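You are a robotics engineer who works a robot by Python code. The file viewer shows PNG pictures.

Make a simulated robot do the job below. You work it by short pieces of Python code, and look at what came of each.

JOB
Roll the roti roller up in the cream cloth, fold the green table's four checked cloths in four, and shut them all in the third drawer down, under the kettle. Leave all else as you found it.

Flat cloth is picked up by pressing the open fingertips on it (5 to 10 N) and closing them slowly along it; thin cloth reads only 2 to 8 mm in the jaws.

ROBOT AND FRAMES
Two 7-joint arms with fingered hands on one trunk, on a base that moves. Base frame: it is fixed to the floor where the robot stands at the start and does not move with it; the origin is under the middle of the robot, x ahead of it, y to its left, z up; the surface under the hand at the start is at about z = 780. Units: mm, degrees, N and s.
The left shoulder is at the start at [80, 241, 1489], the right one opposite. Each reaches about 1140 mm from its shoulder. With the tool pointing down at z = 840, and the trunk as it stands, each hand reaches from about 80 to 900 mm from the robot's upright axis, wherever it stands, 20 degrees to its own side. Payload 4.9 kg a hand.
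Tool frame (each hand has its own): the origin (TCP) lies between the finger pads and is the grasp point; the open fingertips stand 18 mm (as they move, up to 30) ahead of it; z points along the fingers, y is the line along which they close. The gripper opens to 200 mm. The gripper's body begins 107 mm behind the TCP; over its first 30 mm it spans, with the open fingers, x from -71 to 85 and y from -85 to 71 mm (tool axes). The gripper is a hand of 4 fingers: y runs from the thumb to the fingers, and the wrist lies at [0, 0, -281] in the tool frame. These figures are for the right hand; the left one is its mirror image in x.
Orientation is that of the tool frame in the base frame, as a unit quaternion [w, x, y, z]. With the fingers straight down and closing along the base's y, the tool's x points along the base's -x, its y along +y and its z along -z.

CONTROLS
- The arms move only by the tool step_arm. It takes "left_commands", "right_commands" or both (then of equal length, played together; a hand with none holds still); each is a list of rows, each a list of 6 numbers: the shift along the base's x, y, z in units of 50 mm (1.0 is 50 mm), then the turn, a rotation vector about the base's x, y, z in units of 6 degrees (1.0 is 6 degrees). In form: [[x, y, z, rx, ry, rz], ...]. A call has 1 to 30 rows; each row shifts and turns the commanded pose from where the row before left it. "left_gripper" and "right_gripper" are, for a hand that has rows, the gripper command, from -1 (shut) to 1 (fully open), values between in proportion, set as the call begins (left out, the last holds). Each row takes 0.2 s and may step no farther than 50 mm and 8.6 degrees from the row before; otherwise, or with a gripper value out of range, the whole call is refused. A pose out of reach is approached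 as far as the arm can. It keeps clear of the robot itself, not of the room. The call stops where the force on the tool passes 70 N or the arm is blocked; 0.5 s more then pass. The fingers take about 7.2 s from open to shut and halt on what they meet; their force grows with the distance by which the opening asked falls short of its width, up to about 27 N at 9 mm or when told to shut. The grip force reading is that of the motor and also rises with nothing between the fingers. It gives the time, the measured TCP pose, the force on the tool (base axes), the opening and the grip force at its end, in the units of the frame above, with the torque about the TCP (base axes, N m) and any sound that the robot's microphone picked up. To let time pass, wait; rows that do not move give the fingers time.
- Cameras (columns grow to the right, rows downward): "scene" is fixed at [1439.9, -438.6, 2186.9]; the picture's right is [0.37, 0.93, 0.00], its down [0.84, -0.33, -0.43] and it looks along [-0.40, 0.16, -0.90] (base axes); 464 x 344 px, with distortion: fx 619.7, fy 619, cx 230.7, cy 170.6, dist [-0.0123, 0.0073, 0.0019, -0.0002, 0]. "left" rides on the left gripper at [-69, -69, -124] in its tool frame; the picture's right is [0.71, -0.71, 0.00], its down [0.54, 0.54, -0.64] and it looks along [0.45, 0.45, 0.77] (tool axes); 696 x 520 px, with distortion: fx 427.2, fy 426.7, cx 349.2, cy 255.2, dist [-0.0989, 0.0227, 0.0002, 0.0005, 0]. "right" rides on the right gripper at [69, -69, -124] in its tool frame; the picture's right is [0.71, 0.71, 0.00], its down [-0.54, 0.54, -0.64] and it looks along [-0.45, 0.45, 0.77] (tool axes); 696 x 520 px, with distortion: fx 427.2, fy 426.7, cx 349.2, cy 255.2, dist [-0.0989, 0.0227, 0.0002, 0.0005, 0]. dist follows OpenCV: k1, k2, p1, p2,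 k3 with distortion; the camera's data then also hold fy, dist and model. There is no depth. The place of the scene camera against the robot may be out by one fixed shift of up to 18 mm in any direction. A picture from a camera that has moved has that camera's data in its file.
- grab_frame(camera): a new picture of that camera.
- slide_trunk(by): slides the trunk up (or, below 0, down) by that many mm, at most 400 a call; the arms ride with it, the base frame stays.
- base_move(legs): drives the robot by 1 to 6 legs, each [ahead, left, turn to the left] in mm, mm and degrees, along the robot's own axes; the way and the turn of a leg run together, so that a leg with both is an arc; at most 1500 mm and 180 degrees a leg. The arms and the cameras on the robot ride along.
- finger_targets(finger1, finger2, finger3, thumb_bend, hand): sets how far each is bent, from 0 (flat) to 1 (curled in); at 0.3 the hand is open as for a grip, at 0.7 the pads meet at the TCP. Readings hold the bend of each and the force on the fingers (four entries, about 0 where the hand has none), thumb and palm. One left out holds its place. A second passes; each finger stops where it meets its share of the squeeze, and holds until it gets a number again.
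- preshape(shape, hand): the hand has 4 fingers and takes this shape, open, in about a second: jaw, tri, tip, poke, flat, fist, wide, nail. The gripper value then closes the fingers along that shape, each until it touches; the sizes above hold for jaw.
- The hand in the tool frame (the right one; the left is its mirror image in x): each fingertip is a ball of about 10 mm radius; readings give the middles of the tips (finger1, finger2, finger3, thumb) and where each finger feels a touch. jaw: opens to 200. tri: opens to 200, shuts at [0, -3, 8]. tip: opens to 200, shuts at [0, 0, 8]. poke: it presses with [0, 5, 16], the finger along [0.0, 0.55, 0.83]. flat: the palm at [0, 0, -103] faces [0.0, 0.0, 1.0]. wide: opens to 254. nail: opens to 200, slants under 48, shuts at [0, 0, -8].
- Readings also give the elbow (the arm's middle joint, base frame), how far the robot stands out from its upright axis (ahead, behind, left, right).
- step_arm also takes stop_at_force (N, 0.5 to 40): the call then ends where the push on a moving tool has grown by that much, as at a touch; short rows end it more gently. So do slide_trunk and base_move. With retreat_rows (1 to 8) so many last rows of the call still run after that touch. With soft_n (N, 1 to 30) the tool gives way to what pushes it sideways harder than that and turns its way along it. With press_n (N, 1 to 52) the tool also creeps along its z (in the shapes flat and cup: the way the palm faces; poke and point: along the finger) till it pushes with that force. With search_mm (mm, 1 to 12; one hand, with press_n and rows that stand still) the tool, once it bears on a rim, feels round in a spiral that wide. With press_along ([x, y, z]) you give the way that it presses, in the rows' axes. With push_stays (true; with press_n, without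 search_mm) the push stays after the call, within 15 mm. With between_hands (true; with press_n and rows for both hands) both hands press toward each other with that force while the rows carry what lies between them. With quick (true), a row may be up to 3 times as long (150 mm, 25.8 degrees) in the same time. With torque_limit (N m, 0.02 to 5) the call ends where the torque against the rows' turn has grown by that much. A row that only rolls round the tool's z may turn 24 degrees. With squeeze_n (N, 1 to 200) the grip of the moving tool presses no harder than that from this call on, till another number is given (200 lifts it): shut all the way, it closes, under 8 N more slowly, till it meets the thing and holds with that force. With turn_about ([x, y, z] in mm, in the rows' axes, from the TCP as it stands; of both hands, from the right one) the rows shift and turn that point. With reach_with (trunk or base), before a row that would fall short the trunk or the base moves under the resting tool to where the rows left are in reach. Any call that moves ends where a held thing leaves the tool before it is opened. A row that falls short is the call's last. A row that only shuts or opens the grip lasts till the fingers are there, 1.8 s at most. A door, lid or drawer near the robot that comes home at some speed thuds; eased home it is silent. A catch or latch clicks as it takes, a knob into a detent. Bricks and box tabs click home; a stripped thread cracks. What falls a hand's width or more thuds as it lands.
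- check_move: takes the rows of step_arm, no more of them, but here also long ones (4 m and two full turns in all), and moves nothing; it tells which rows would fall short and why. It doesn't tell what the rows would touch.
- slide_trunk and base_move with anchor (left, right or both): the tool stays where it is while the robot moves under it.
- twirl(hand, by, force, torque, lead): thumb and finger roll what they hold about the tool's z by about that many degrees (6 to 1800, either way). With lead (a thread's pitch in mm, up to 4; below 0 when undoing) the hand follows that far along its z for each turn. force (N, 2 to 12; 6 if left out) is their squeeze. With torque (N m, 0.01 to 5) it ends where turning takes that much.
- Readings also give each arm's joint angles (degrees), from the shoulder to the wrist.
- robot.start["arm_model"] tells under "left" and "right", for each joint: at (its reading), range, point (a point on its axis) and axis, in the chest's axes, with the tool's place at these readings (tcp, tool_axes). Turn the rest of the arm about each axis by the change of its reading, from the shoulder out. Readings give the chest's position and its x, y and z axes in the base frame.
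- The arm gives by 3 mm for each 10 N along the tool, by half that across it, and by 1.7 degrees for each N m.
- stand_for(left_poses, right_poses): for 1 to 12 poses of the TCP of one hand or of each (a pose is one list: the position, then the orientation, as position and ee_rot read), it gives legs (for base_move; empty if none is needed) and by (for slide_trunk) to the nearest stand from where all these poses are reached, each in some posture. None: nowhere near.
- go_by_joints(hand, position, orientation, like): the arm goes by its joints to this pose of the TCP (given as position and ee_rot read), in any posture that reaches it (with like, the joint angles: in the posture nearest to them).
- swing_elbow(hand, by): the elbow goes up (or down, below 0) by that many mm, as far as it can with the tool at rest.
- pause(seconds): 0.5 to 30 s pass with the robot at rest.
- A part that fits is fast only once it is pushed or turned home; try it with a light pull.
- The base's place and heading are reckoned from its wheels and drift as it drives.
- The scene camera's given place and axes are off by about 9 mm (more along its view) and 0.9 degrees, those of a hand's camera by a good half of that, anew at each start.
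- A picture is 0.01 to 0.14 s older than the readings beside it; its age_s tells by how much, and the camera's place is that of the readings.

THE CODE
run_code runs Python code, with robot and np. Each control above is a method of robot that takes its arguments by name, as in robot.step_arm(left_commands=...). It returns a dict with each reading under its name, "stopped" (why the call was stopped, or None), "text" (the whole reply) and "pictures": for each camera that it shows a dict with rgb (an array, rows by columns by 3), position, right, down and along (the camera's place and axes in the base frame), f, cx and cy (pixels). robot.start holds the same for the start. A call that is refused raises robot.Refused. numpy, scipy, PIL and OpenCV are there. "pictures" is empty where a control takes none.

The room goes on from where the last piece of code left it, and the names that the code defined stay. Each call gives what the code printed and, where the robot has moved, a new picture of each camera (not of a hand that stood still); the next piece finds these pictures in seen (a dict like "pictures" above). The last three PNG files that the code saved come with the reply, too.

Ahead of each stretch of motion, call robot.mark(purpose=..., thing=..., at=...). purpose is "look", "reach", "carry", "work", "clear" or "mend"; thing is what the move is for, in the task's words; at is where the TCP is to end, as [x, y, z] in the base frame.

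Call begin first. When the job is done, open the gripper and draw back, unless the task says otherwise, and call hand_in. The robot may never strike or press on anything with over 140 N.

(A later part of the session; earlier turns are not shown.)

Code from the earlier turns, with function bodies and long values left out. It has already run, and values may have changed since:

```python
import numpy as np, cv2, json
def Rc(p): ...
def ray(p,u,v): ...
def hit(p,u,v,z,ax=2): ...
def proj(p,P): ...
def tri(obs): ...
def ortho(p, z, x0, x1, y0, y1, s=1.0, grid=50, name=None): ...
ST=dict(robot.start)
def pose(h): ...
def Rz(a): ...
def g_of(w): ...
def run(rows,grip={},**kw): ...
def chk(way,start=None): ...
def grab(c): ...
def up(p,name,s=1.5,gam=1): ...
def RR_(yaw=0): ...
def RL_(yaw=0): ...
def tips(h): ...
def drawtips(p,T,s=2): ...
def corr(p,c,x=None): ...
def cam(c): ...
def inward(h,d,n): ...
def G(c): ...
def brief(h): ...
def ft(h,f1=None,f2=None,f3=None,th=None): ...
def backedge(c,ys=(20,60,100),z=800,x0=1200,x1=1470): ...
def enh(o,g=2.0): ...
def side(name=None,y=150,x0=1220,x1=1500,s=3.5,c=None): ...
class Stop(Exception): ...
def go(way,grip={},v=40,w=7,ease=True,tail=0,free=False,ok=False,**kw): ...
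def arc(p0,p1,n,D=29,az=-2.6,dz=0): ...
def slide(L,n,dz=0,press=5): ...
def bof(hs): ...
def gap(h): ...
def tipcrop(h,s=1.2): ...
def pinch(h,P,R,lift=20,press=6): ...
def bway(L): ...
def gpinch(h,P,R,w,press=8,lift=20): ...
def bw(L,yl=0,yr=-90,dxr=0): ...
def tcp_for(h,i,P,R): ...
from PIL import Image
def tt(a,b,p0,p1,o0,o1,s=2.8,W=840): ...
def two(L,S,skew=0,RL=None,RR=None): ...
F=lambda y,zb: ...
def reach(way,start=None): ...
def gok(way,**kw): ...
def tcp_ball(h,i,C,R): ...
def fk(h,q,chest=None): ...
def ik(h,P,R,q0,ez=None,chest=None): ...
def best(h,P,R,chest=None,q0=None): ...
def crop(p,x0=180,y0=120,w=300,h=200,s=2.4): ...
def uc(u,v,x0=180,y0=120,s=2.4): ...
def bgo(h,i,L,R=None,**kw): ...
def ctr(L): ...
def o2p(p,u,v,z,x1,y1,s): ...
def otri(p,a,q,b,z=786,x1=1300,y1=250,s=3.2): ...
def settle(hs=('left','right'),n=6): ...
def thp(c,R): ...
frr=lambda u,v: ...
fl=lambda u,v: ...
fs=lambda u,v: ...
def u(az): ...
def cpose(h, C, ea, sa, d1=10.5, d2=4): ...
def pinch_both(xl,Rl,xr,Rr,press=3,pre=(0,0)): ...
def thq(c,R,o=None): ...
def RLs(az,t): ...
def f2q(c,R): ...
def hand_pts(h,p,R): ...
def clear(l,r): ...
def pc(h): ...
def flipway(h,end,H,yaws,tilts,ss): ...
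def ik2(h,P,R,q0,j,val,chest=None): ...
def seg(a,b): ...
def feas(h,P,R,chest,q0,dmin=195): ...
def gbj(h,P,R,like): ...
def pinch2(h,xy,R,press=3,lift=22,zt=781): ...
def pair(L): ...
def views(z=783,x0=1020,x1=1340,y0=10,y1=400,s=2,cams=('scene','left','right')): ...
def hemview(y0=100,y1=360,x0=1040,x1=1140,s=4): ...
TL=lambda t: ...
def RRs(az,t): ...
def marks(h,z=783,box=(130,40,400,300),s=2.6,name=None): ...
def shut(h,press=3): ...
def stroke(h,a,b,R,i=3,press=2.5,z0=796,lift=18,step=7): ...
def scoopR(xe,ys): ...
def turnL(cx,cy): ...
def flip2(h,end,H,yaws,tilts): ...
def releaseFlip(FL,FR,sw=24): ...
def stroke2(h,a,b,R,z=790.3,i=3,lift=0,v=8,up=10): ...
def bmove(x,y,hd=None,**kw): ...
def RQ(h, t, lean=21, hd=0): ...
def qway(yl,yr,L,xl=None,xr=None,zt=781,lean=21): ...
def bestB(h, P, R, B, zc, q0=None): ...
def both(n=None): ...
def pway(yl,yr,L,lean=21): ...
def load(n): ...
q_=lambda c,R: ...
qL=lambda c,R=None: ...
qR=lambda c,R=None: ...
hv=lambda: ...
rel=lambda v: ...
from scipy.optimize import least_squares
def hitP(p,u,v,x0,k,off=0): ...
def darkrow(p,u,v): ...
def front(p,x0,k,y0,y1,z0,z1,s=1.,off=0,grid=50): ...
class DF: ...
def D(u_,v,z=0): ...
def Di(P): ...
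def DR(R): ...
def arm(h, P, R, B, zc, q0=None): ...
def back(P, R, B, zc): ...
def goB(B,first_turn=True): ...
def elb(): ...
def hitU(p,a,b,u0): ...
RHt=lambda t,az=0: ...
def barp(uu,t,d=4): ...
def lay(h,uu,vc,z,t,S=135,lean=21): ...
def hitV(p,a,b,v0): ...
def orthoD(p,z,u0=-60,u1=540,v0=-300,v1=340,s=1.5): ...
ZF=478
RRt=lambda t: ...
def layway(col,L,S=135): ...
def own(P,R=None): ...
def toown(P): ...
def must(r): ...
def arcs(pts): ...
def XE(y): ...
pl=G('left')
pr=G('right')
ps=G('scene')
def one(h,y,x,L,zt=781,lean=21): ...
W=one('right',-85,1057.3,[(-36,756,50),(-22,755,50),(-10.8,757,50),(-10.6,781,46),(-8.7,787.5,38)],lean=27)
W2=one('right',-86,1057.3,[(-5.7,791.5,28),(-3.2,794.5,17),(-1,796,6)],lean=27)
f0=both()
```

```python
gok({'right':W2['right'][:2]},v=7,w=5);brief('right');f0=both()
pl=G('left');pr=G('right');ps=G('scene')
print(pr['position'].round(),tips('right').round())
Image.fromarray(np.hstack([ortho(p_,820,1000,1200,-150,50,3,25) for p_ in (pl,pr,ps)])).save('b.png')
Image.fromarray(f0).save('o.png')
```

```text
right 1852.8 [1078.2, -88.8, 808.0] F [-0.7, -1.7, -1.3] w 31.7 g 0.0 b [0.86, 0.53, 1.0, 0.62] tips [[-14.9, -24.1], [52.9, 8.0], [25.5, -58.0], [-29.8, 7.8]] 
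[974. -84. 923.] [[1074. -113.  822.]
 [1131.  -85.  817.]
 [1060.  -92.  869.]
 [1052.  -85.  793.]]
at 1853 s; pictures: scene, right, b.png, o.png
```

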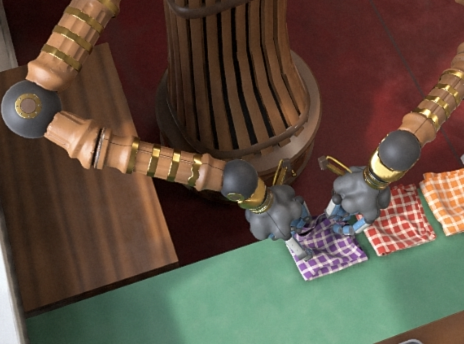

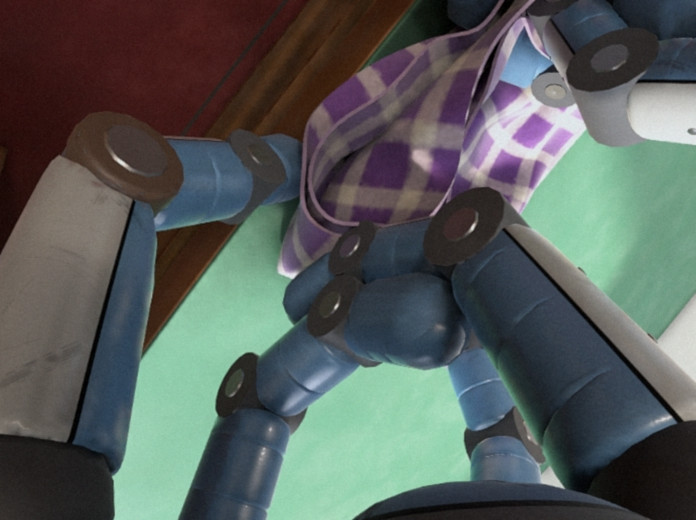

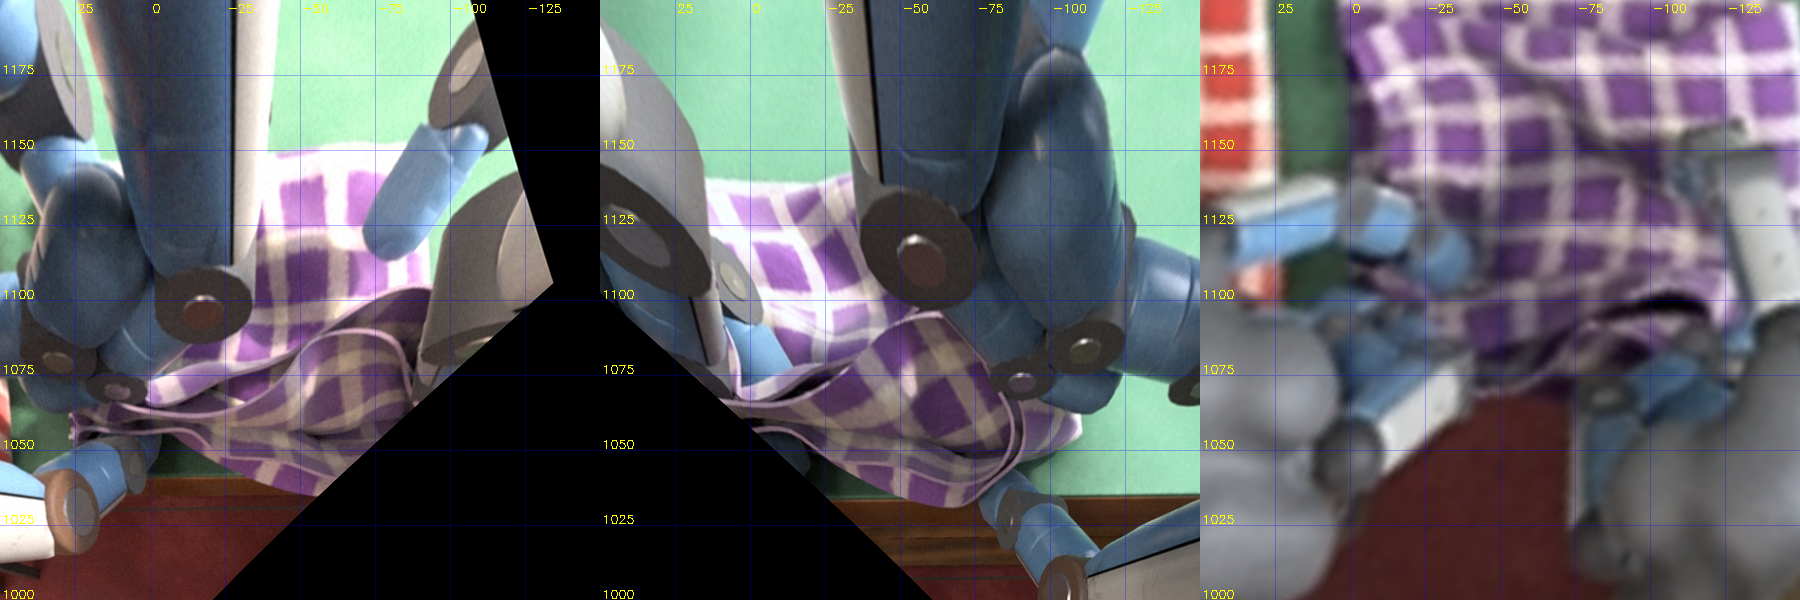

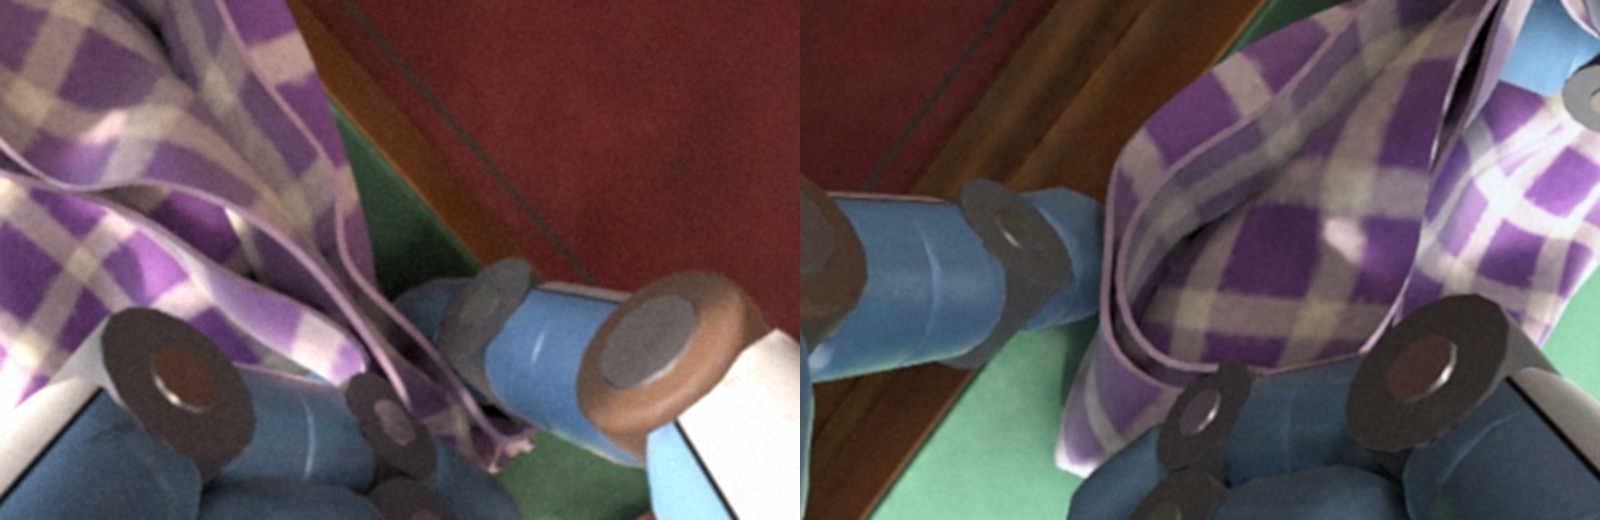

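```python
ft('right',None,.60,None,None)
w=W2['right'][2]
gok({'right':[(w[0]+[-3,0,-2.],w[1])]},v=6,w=5);brief('right')
ft('right',None,.68,None,.64);f0=both()
ft('right',None,.70,None,.70);ft('right',None,.77,None,.75);print(gap('right'),ST['right_finger forces'],tips('right').round())
Image.fromarray(np.vstack([f0,both()])).save('o.png')
```

```text
right 1854.2 [1078.0, -88.6, 808.1] F [-0.7, -1.6, -1.4] w 27.0 g 0.1 b [0.86, 0.6, 1.0, 0.63] tips [[-14.9, -24.1], [35.7, 7.6], [25.5, -58.0], [-26.4, 5.2]] 
right 1855.3 [1079.0, -88.8, 802.6] F [-1.1, -1.5, -0.8] w 25.9 g 0.1 b [0.86, 0.6, 1.0, 0.63] tips [[-14.9, -24.1], [35.7, 7.6], [25.5, -58.0], [-25.0, 3.8]] 
right 1856.2 [1079.0, -88.9, 802.6] F [-1.1, -1.7, -0.7] w 23.8 g 0.0 b [0.86, 0.65, 1.0, 0.65] tips [[-14.9, -24.1], [18.5, 10.1], [25.5, -58.0], [-20.3, 5.2]] 
right 1857.4 [1079.0, -88.2, 803.2] F [-2.8, -1.6, 0.5] w 21.2 g 0.0 b [0.86, 0.69, 1.0, 0.7] tips [[-14.9, -24.1], [12.7, 9.2], [25.5, -58.0], [-10.5, 6.9]] 
right 1858.5 [1079.1, -88.3, 803.3] F [-2.8, -1.4, 1.3] w 20.9 g 0.1 b [0.86, 0.69, 1.0, 0.7] tips [[-14.9, -24.1], [12.1, 9.8], [25.5, -58.0], [-7.8, 7.6]] 
20.057168294652165 [0.0, 0.0, 0.0, 0.1, 0.0, 0.0] [[1078. -113.  818.]
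 [1092.  -83.  796.]
 [1073.  -92.  866.]
 [1072.  -85.  796.]]
at 1859 s; pictures: scene, right, o.png
```

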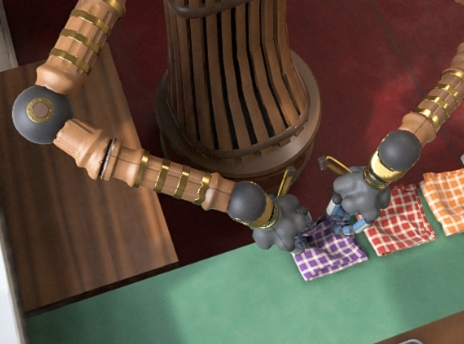

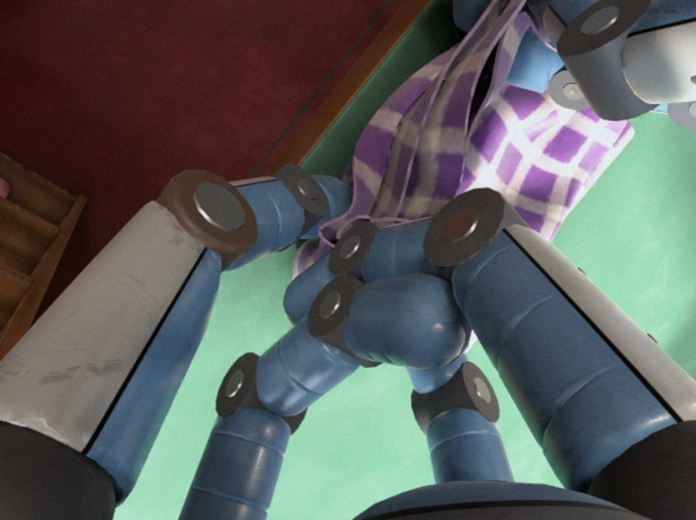

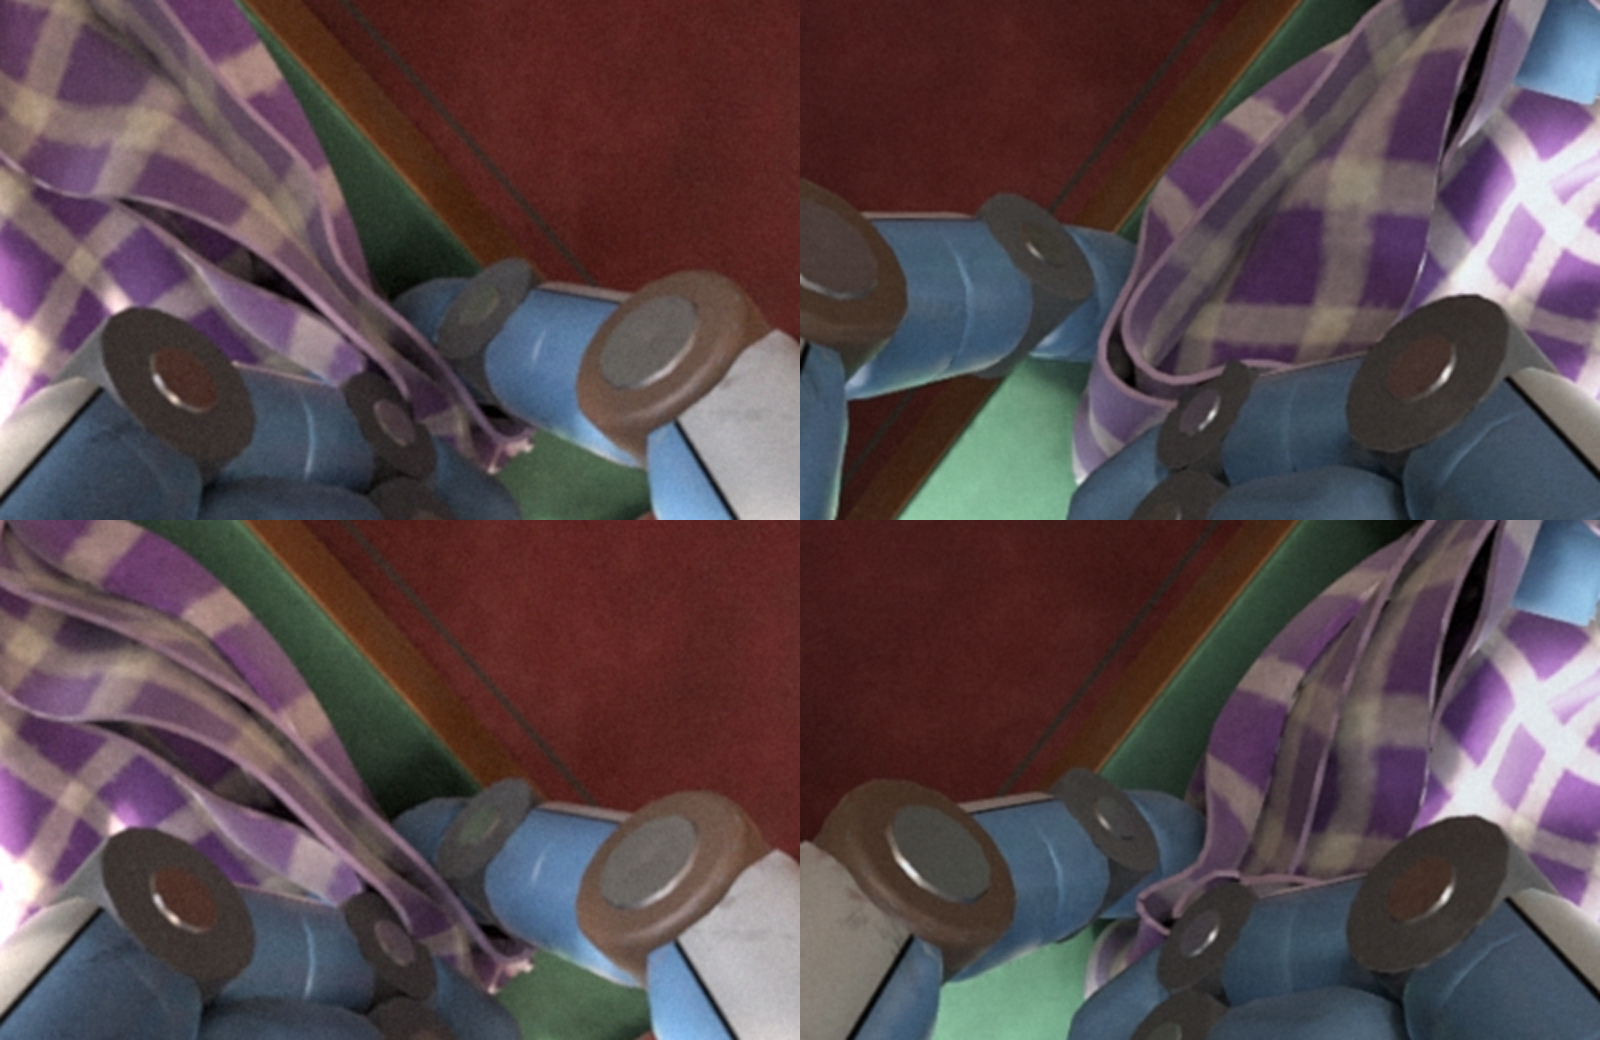

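```python
robot.mark(purpose='carry',thing='purple checked cloth',at=[1110,-45,900])
pL,pR=pose('left')[0],pose('right')[0]
gok({'left':[(pL+[1,3,14],RQ('left',10)),(pL+[7,6,36],RQ('left',14)),(pL+[25,8,80],RQ('left',14))],'right':[(pR+[0,-4,14],RQ('right',10,25)),(pR+[5,-9,35],RQ('right',14,23)),(pR+[23,-12,79],RQ('right',14))]},v=12,w=5)
brief('left');brief('right');print(gap('left'),gap('right'),pc('left'),pc('right'))
p=G('scene');Image.fromarray(crop(p,230,130,170,160,5)).save('s.png')
Image.fromarray(both()).save('o.png')
```

```text
left 1860.8 [1100.4, 17.1, 882.2] F [-0.9, -7.9, -2.1] w 20.2 g 0.1 b [0.86, 0.68, 1.0, 0.71] tips [[16.0, -24.2], [13.3, 9.3], [-24.3, -58.6], [-6.8, 6.2]] 
right 1860.8 [1102.1, -97.3, 882.0] F [-1.3, 6.7, -1.3] w 18.7 g 0.0 b [0.86, 0.68, 1.0, 0.7] tips [[-14.9, -24.1], [12.2, 8.9], [25.5, -58.0], [-6.3, 5.7]] 
20.70821093189849 18.967867565965342 [1105.1   12.5  876.6] [1106.4  -92.8  876.8]
at 1861 s; pictures: scene, right, left, s.png, o.png
```

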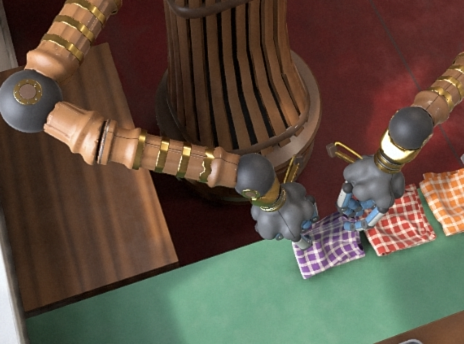

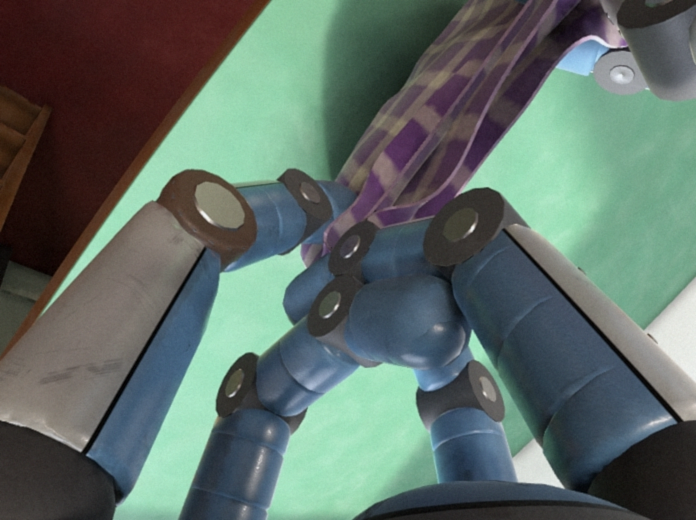

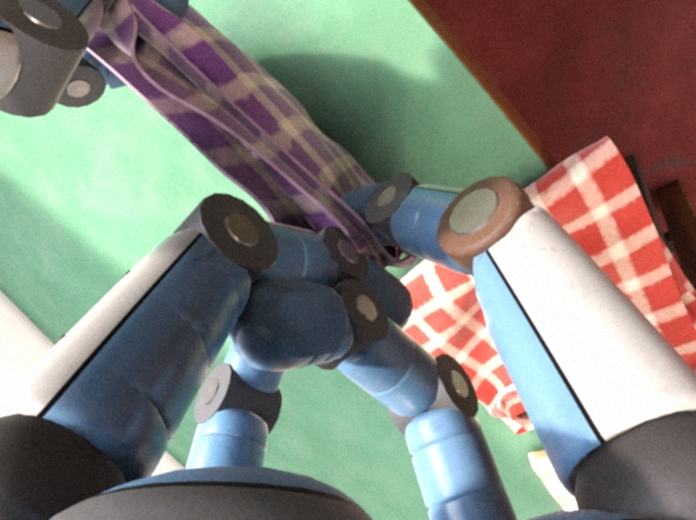

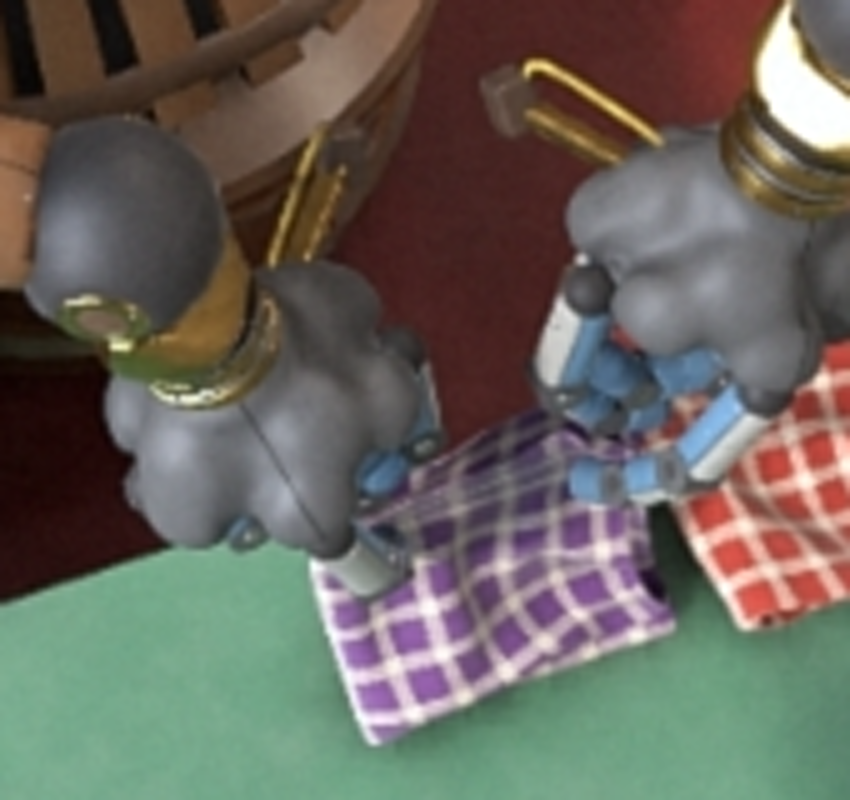

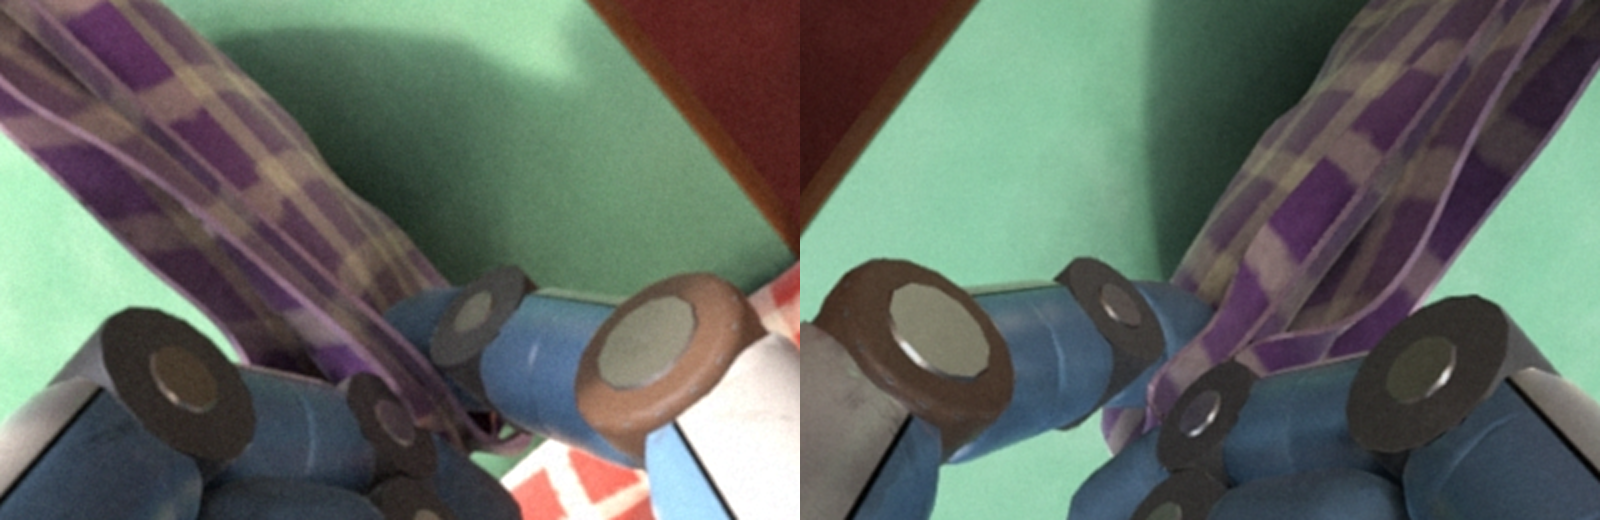

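```python
PC=np.array([0,3,7.5])
def hold(C,hd,t,S,ll=21,lr=21):
    C=np.array(C,float);e=Rz(hd).apply([0,S/2,0])
    return {'left':thq(C+e,RQ('left',t,ll,hd),PC),'right':thq(C-e,RQ('right',t,lr,hd),PC)}
def hway(L): 
    H_=[hold(*a) for a in L];return {h:[x[h] for x in H_] for h in ('left','right')}
S=101;H=ST['robot x, y, heading'][2]
robot.mark(purpose='carry',thing='purple checked cloth',at=[float(v) for v in D(338,-55,520)])
gok(hway([((1115,-40,915),0,14,S),((1100,-25,950),2,16,S),(own((630,0,955)),H,20,S)]),v=18,w=5)
brief('left');brief('right');print(gap('left'),gap('right'),np.linalg.norm(pc('left')-pc('right')))
p=G('scene');Image.fromarray(crop(p,230,70,200,200,4.5)).save('s.png')
Image.fromarray(both()).save('o.png')
```

```text
left 1864.2 [1015.7, 137.7, 960.1] F [0.0, -2.2, -2.8] w 19.8 g 0.1 b [0.86, 0.68, 1.0, 0.7] tips [[17.7, -24.2], [13.3, 9.3], [-24.3, -58.6], [-6.8, 6.2]] 
right 1864.2 [1026.3, 26.2, 959.8] F [0.3, 0.8, -0.1] w 18.7 g 0.1 b [0.86, 0.68, 1.0, 0.7] tips [[-14.9, -24.1], [12.2, 8.9], [25.5, -58.0], [-6.3, 5.7]] 
20.70821093189849 18.967867565965342 103.17301549736773
at 1865 s; pictures: scene, right, left, s.png, o.png
```

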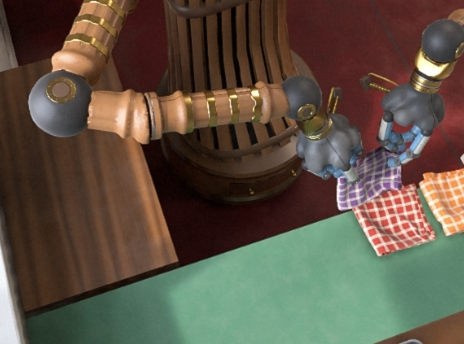

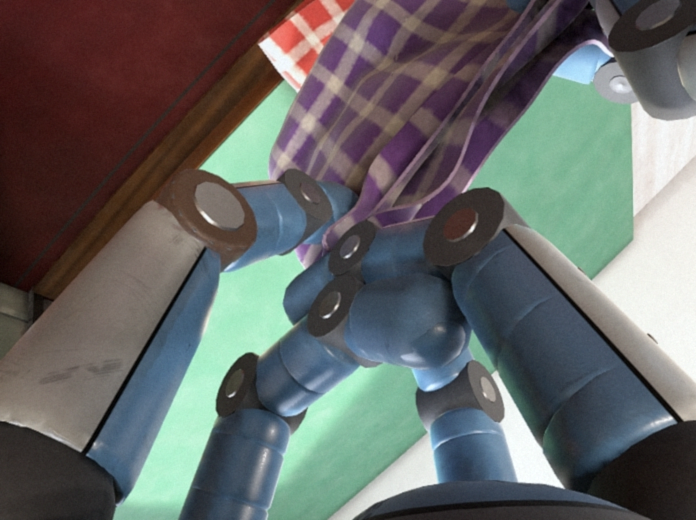

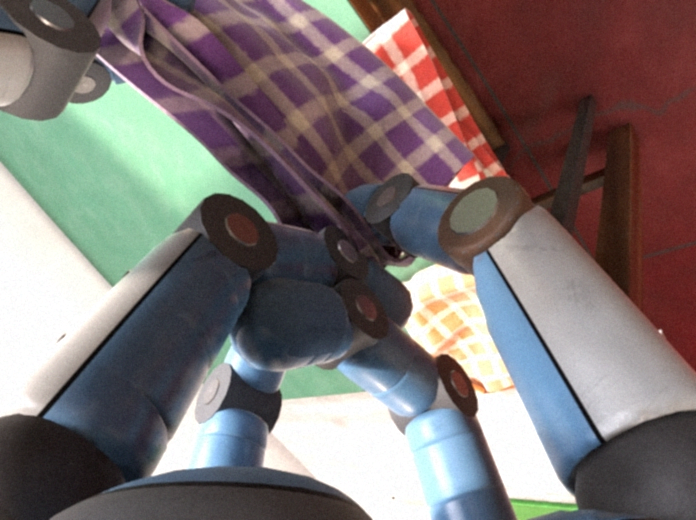

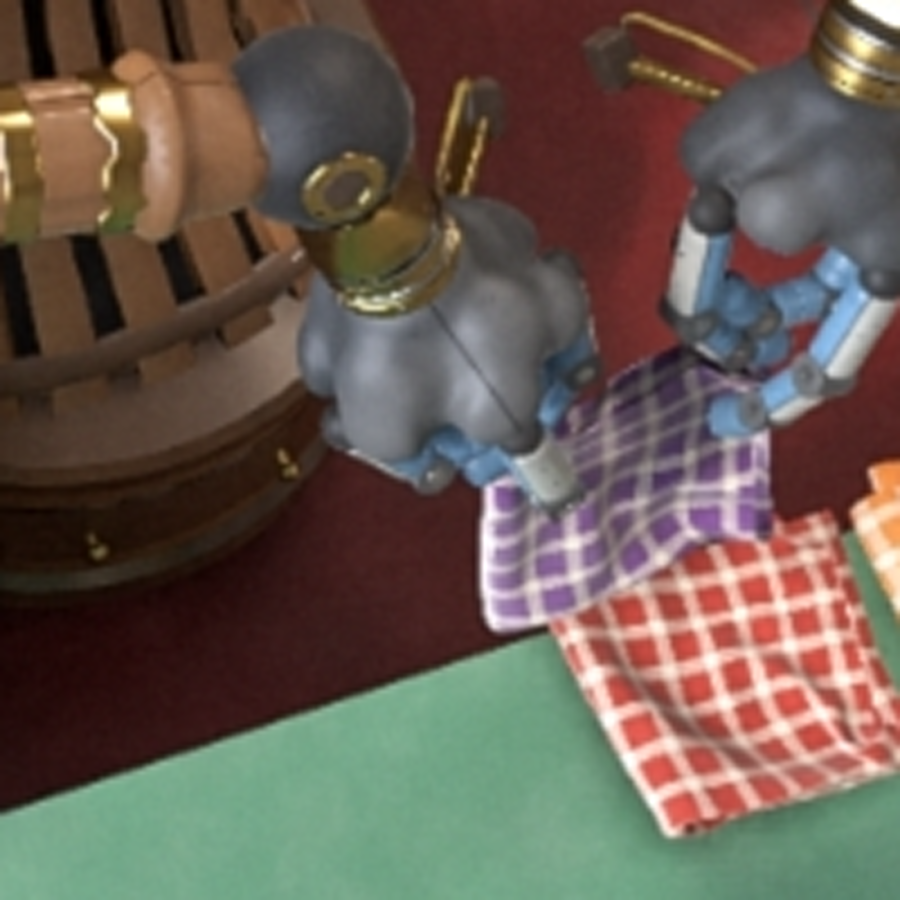

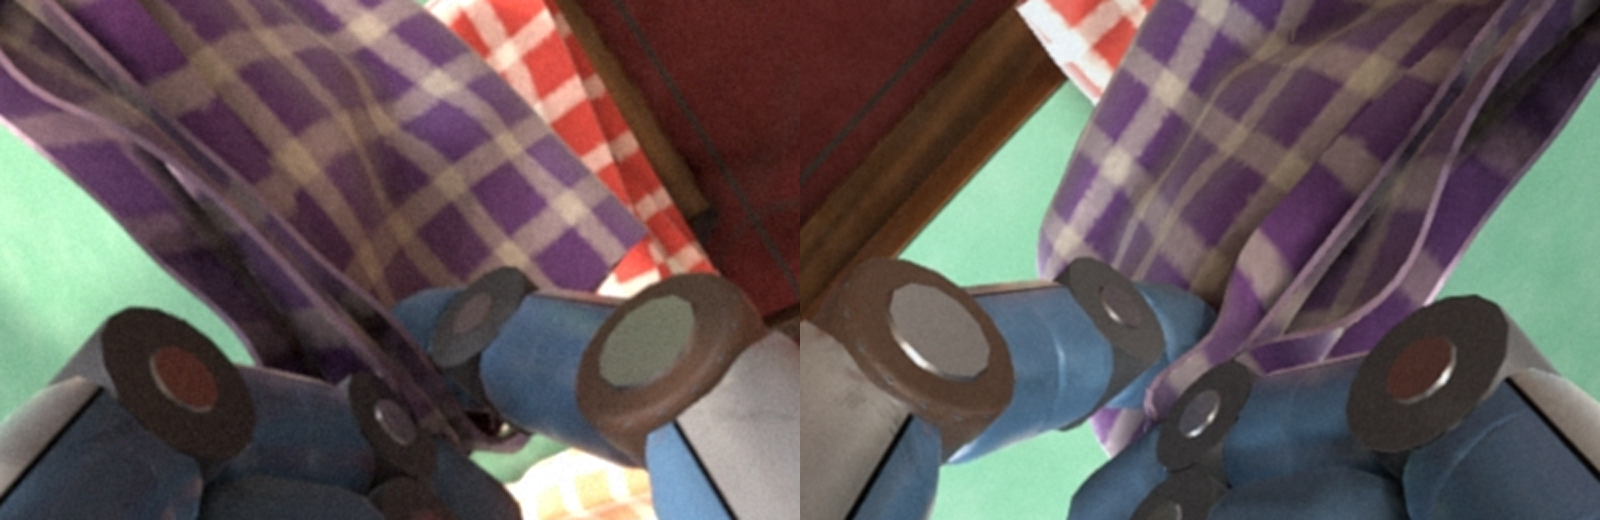

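```python
pl=G('left');pr=G('right');ps=G('scene');ps2=dict(ps);ps2['position']=np.array(ps['position'])+[-16,29,0]
c=(pc('left')+pc('right'))/2
for n,o in (('lower left',[(pl,472,160),(ps2,401,188)]),('lower right',[(pr,270,165),(ps2,340,209)])):
    X,e=tri(o);print(n,Rz(-H).apply(X-c).round(),e)
print(ST['stands out'],toown(ST['left_elbow']).round(),toown(ST['right_elbow']).round())
legs=arcs([(325,135,105),(62,125,104)]);print(legs)
must(robot.base_move(legs=legs));print(ST['robot x, y, heading'],ST['clock'],gap('left'),gap('right'))
```

```text
lower left [  35.  102. -172.] [12.4 12.4]
lower right [  29.  -67. -118.] [1.6 1.6]
[680.0, 300.0, 620.0, 620.0] [ 382.  532. 1118.] [ 411. -546. 1278.]
[[77.73237460270953, 146.84028620401716, 105.0], [286.9889353540633, 97.57324608532518, 104.0]]
[59.2, 124.7, -145.7] 1874.0 18.80132974020721 19.956452590578316
at 1874 s; pictures: scene, right, left
```

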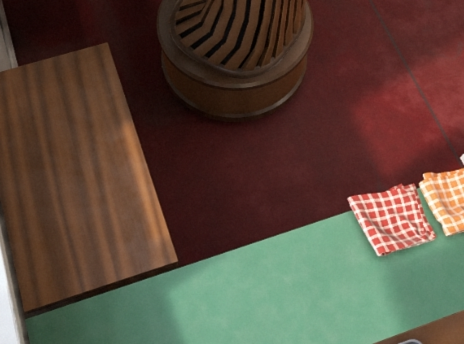

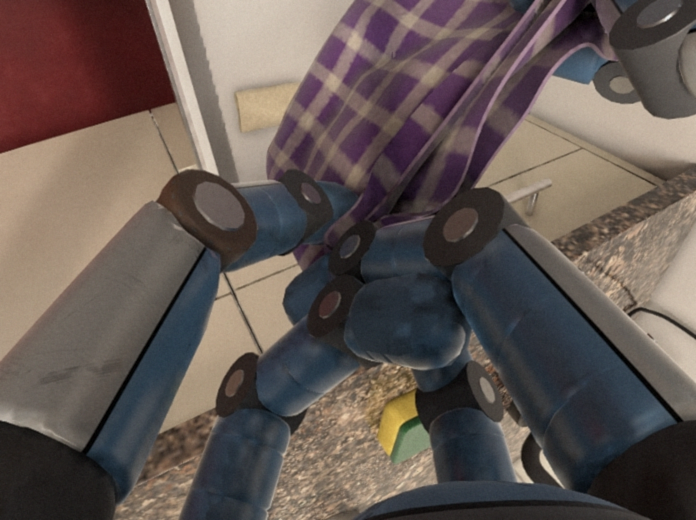

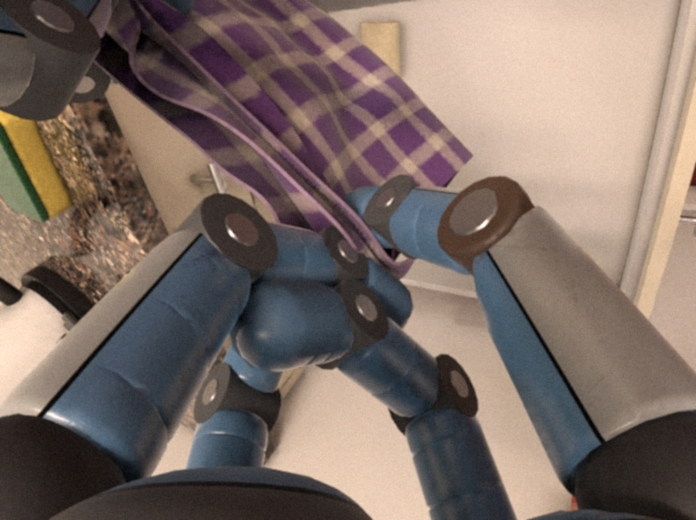

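```python
def setDF(B):
    X,Y,H=ST['robot x, y, heading'];DF.a=((H-180-B[2])+180)%360-180;DF.O=np.array([X,Y,0])-Rz(DF.a).apply([B[0],B[1],0])
def getB():
    X,Y,H=ST['robot x, y, heading'];b=Di([X,Y,0]);return (round(b[0],1),round(b[1],1),round((H-DF.a)%360-180,2))
WIRE={'rt_in':[(15,243,558),(440,243,558)],'rt_out':[(15,255,558),(440,255,558)],'rfloor':[(-40,243,478),(440,243,478)],'lfloor':[(-40,-204,478),(440,-204,478)],'lt_in':[(15,-204,558),(440,-204,558)],
 'rear':[(-40,-204,478),(-40,243,478)],'ffloor':[(440,-204,478),(440,243,478)],'ftop':[(440,-204,558),(440,243,558)],'pan_in':[(452,-245,584),(452,287,584)],'pan_out':[(470,-245,584),(470,287,584)],
 'd2':[(15,-245,588),(15,288,588)],'g12':[(15,-245,730),(15,600,730)],'vgap':[(15,289,400),(15,289,870)],'lgap':[(15,-245,590),(15,-245,870)],'bar2':[(52,-79,658),(52,120,659)],'bar1':[(52,-79,802),(52,120,803)],'bar3':[(507,-79,514),(507,120,515)]}
def wire(p,s=1.5):
    im=cv2.resize(p['rgb'],None,fx=s,fy=s,interpolation=cv2.INTER_CUBIC);o=im.copy()
    for n,(a,b) in WIRE.items():
        Q=np.array([D(*(np.array(a)*(1-t)+np.array(b)*t)) for t in np.linspace(0,1,41)]);C=(Q-p['position'])@Rc(p).T
        ok=(C[:,2]>20)&((C[:,0]**2+C[:,1]**2)<1.5*C[:,2]**2)
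        if ok.any():
            for x,y in proj(p,Q[ok]): cv2.circle(o,(int(round((x+.5)*s-.5)),int(round((y+.5)*s-.5))),1,(0,255,0),-1)
    return o
setDF((762,572,39));pl=G('left');pr=G('right')
Image.fromarray(wire(pl)).save('a.png');Image.fromarray(wire(pr)).save('b.png')
```

```text
at 1874 s; pictures: a.png, b.png
```

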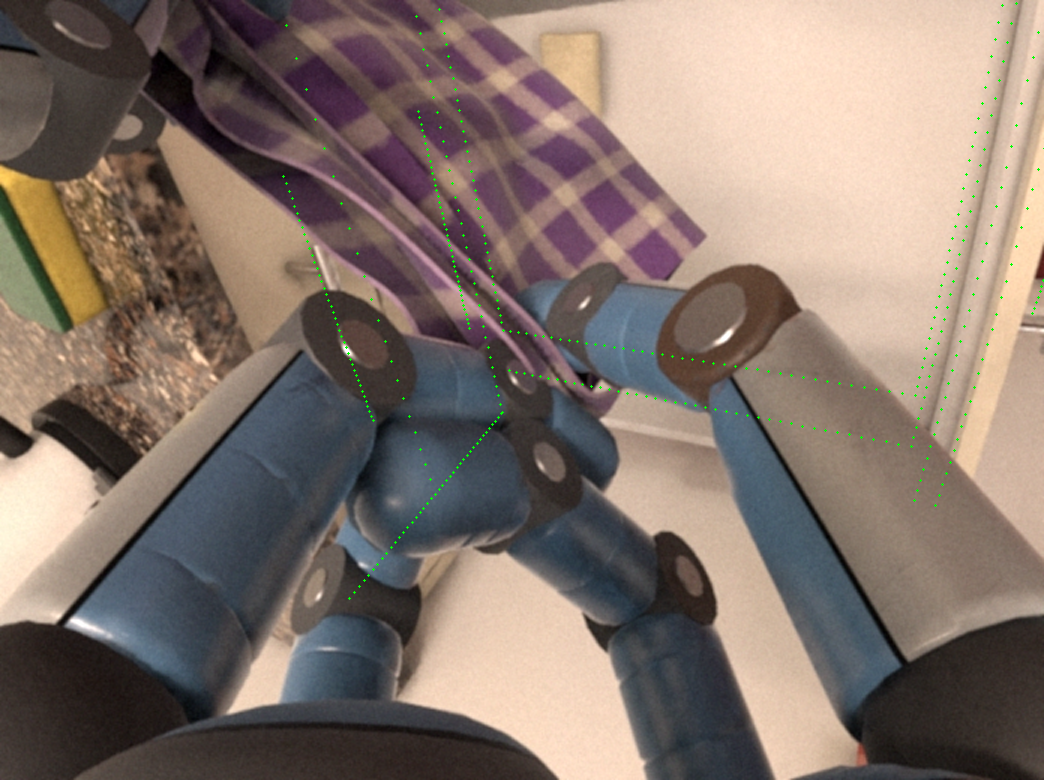

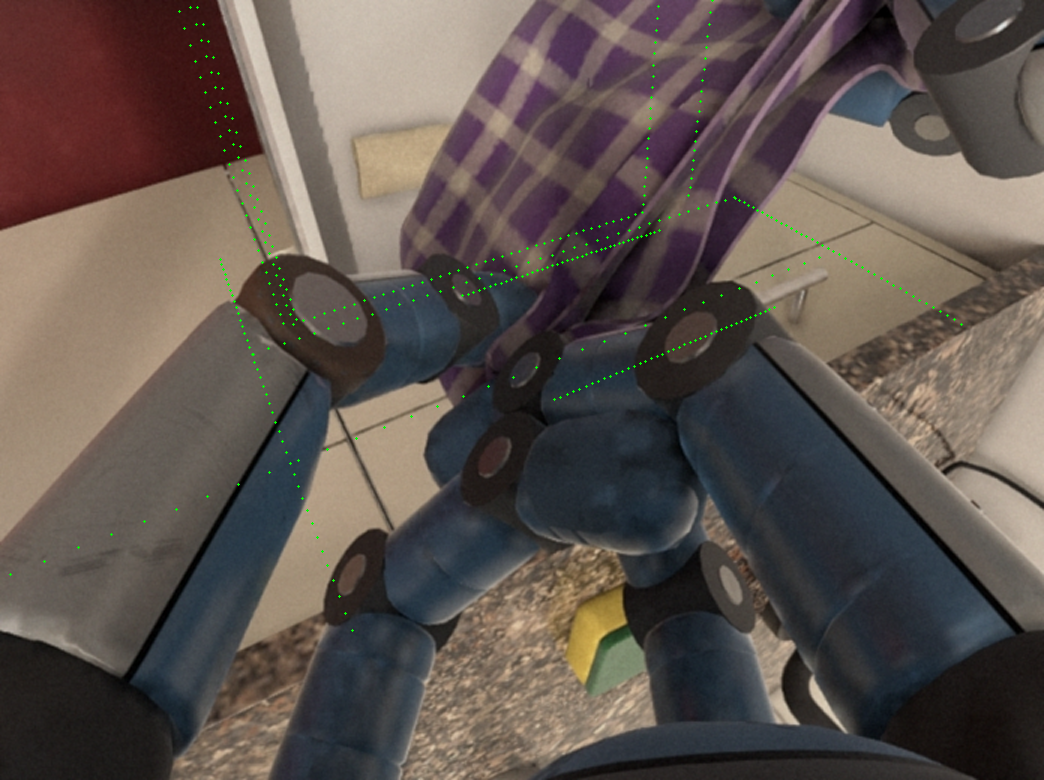

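```python
def fitDF(obs,lines=()):
    B0=np.array(getB())
    def f(x):
        setDF(x);r=[]
        for p,uv,Q in obs: r+=list(proj(p,D(*Q))[0]-((np.array(uv)+.5)/1.5-.5))
        for p,uv,n in lines:
            a,b=[D(*q) for q in WIRE[n]];nn=np.cross(a-p['position'],b-p['position']);nn/=np.linalg.norm(nn)
            r.append(427*nn@ray(p,*((np.array(uv)+.5)/1.5-.5)))
        return r
    s=least_squares(f,B0,x_scale=[10,10,1],loss='soft_l1');setDF(s.x);print(getB(),np.round(s.fun,1))
fitDF([(pr,(349,437),(15,289,730)),(pr,(826,274),(52,-79,802)),(pr,(873,225),(15,-245,730)),(pl,(320,247),(52,120,803))],
      [(pr,(246,0),'rt_in'),(pr,(326,258),'rt_in'),(pr,(227,167),'vgap'),(pl,(1044,100),'pan_in'),(pl,(957,455),'pan_in')])
Image.fromarray(wire(pl)).save('a.png');Image.fromarray(wire(pr)).save('b.png');elb()
```

```text
(np.float64(769.2), np.float64(588.0), np.float64(36.82)) [ 0.4 -1.2 -5.3 -2.2 -2.1 -4.8 -1.6 -4.8 -2.6 -2.1 -0.6  0.9  0.2]
elbows [ 785.  -69. 1119.] [ 116.  779. 1278.] tcp [303.5 166.9 960.9] [237.6 257.5 960.3]
at 1874 s; pictures: a.png, b.png
```

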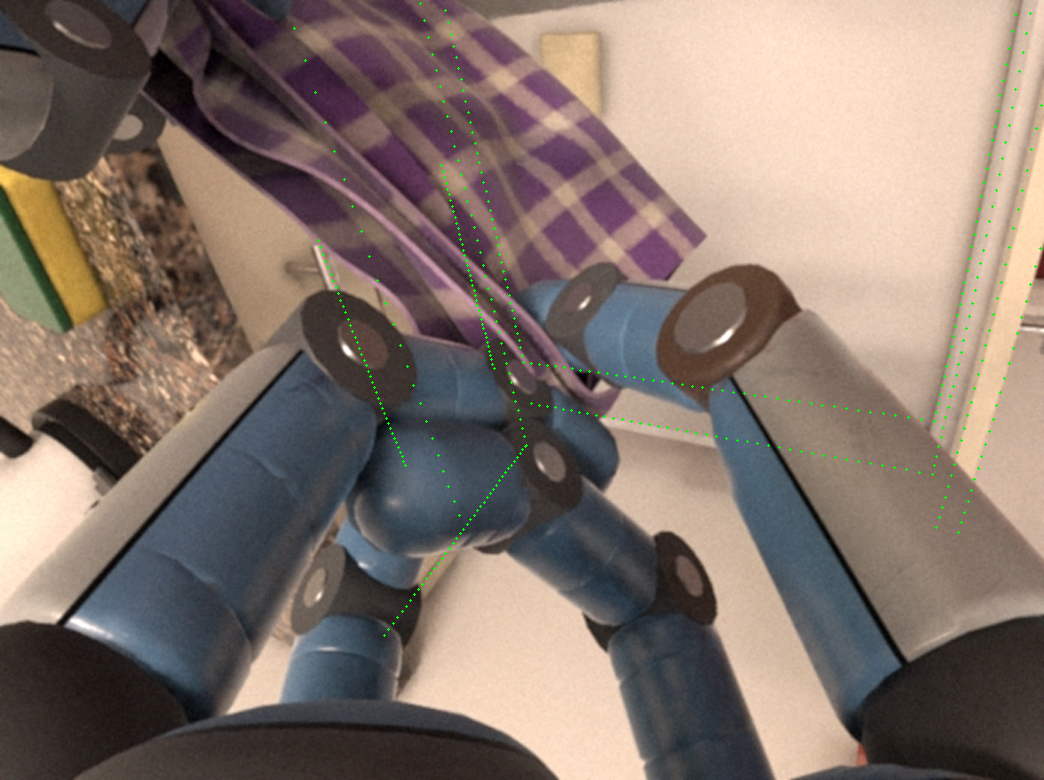

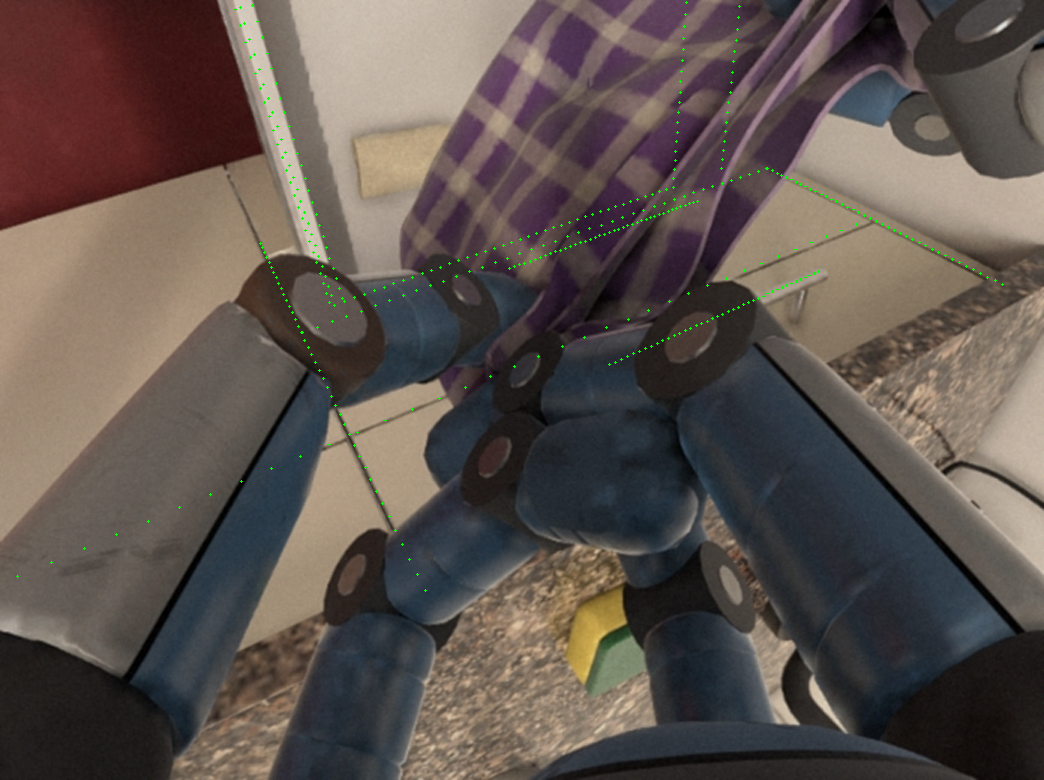

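```python
def dway(L,vc,S,ll,lr):
    return hway([(D(uu,vc,ZF+z),DF.a+180,t,S,ll,lr) for uu,z,t in L])
def cat(*Ws): return {h:sum([W[h] for W in Ws],[]) for h in Ws[0]}
def survey(W):
    for h in W:
        q0=None;o=[]
        for P_,R_ in W[h]:
            q,m,e,err=best(h,P_,R_,None,q0);q0=q;o.append((m,int(q[3]),[int(x) for x in Di(e)],float(err)))
        print(h,o)
    print('clear',[clear(a,b)[0] for a,b in zip(W['left'],W['right'])])
B=getB()
mid=hway([(D(255,70,840),DF.a+180+B[2]/2,22,S,18,24)])
WA=cat(mid,dway([(225,230,25),(188,150,28)],-57,S,14,27))
WB=dway([(195,120,28),(250,101,27),(295,79,24),(325,56,22),(338,38,20)],-57,S,14,27)
survey(cat(WA,WB));print(reach(cat(WA,WB)))
```

```text
left [(47, 100, [812, -59, 1084], 0.0), (53, 58, [718, -22, 1056], 0.0), (32, 34, [642, 28, 1037], 0.0), (23, 25, [622, 47, 1031], 0.0), (38, 40, [695, 26, 1001], 0.0), (43, 45, [727, 22, 989], 0.0), (43, 45, [740, 25, 981], 0.0), (39, 41, [733, 29, 980], 0.0)]
right [(39, 108, [142, 638, 1157], 0.0), (45, 75, [234, 502, 1077], 0.0), (43, 61, [266, 491, 1043], 0.0), (43, 57, [284, 481, 1030], 0.0), (43, 58, [303, 476, 1015], 0.0), (44, 57, [321, 471, 1003], 0.0), (43, 54, [342, 465, 992], 0.0), (44, 51, [354, 461, 986], 0.0)]
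clear [45, 44, 44, 44, 44, 44, 44, 44]
True
at 1874 s; pictures: scene
```

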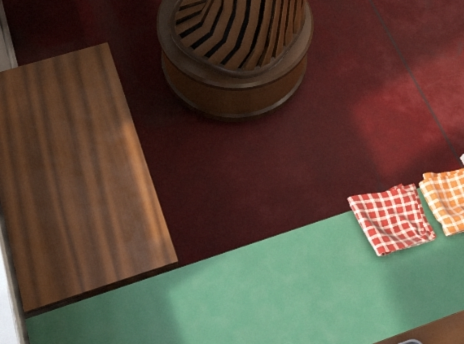

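```python
robot.mark(purpose='carry',thing='purple checked cloth',at=[float(v) for v in D(338,-57,520)])
gok(WA,v=22,w=4);brief('left');brief('right');elb();print(gap('left'),gap('right'),Di(pc('left')).round(),Di(pc('right')).round())
pl=G('left');pr=G('right')
Image.fromarray(np.hstack([wire(pl,1.25),wire(pr,1.25)])).save('a.png')
```

```text
left 1880.0 [-547.0, -546.9, 632.4] F [0.5, -0.1, -1.6] w 19.1 g 0.1 b [0.86, 0.68, 1.0, 0.7] tips [[17.8, -24.0], [13.4, 8.5], [-23.7, -59.0], [-5.3, 5.2]] 
right 1880.0 [-541.6, -440.6, 631.8] F [-0.8, -1.4, 0.6] w 18.4 g 0.1 b [0.86, 0.68, 1.0, 0.7] tips [[-14.9, -24.1], [13.2, 9.2], [25.5, -58.0], [-6.3, 5.7]] 
elbows [ 653.   20. 1041.] [ 263.  495. 1042.] tcp [ 193.1 -109.6  632.4] [193.9  -3.1 631.8]
19.561952867748147 19.956452590578316 [ 187. -106.  629.] [188.  -8. 628.]
at 1881 s; pictures: scene, right, left, a.png
```

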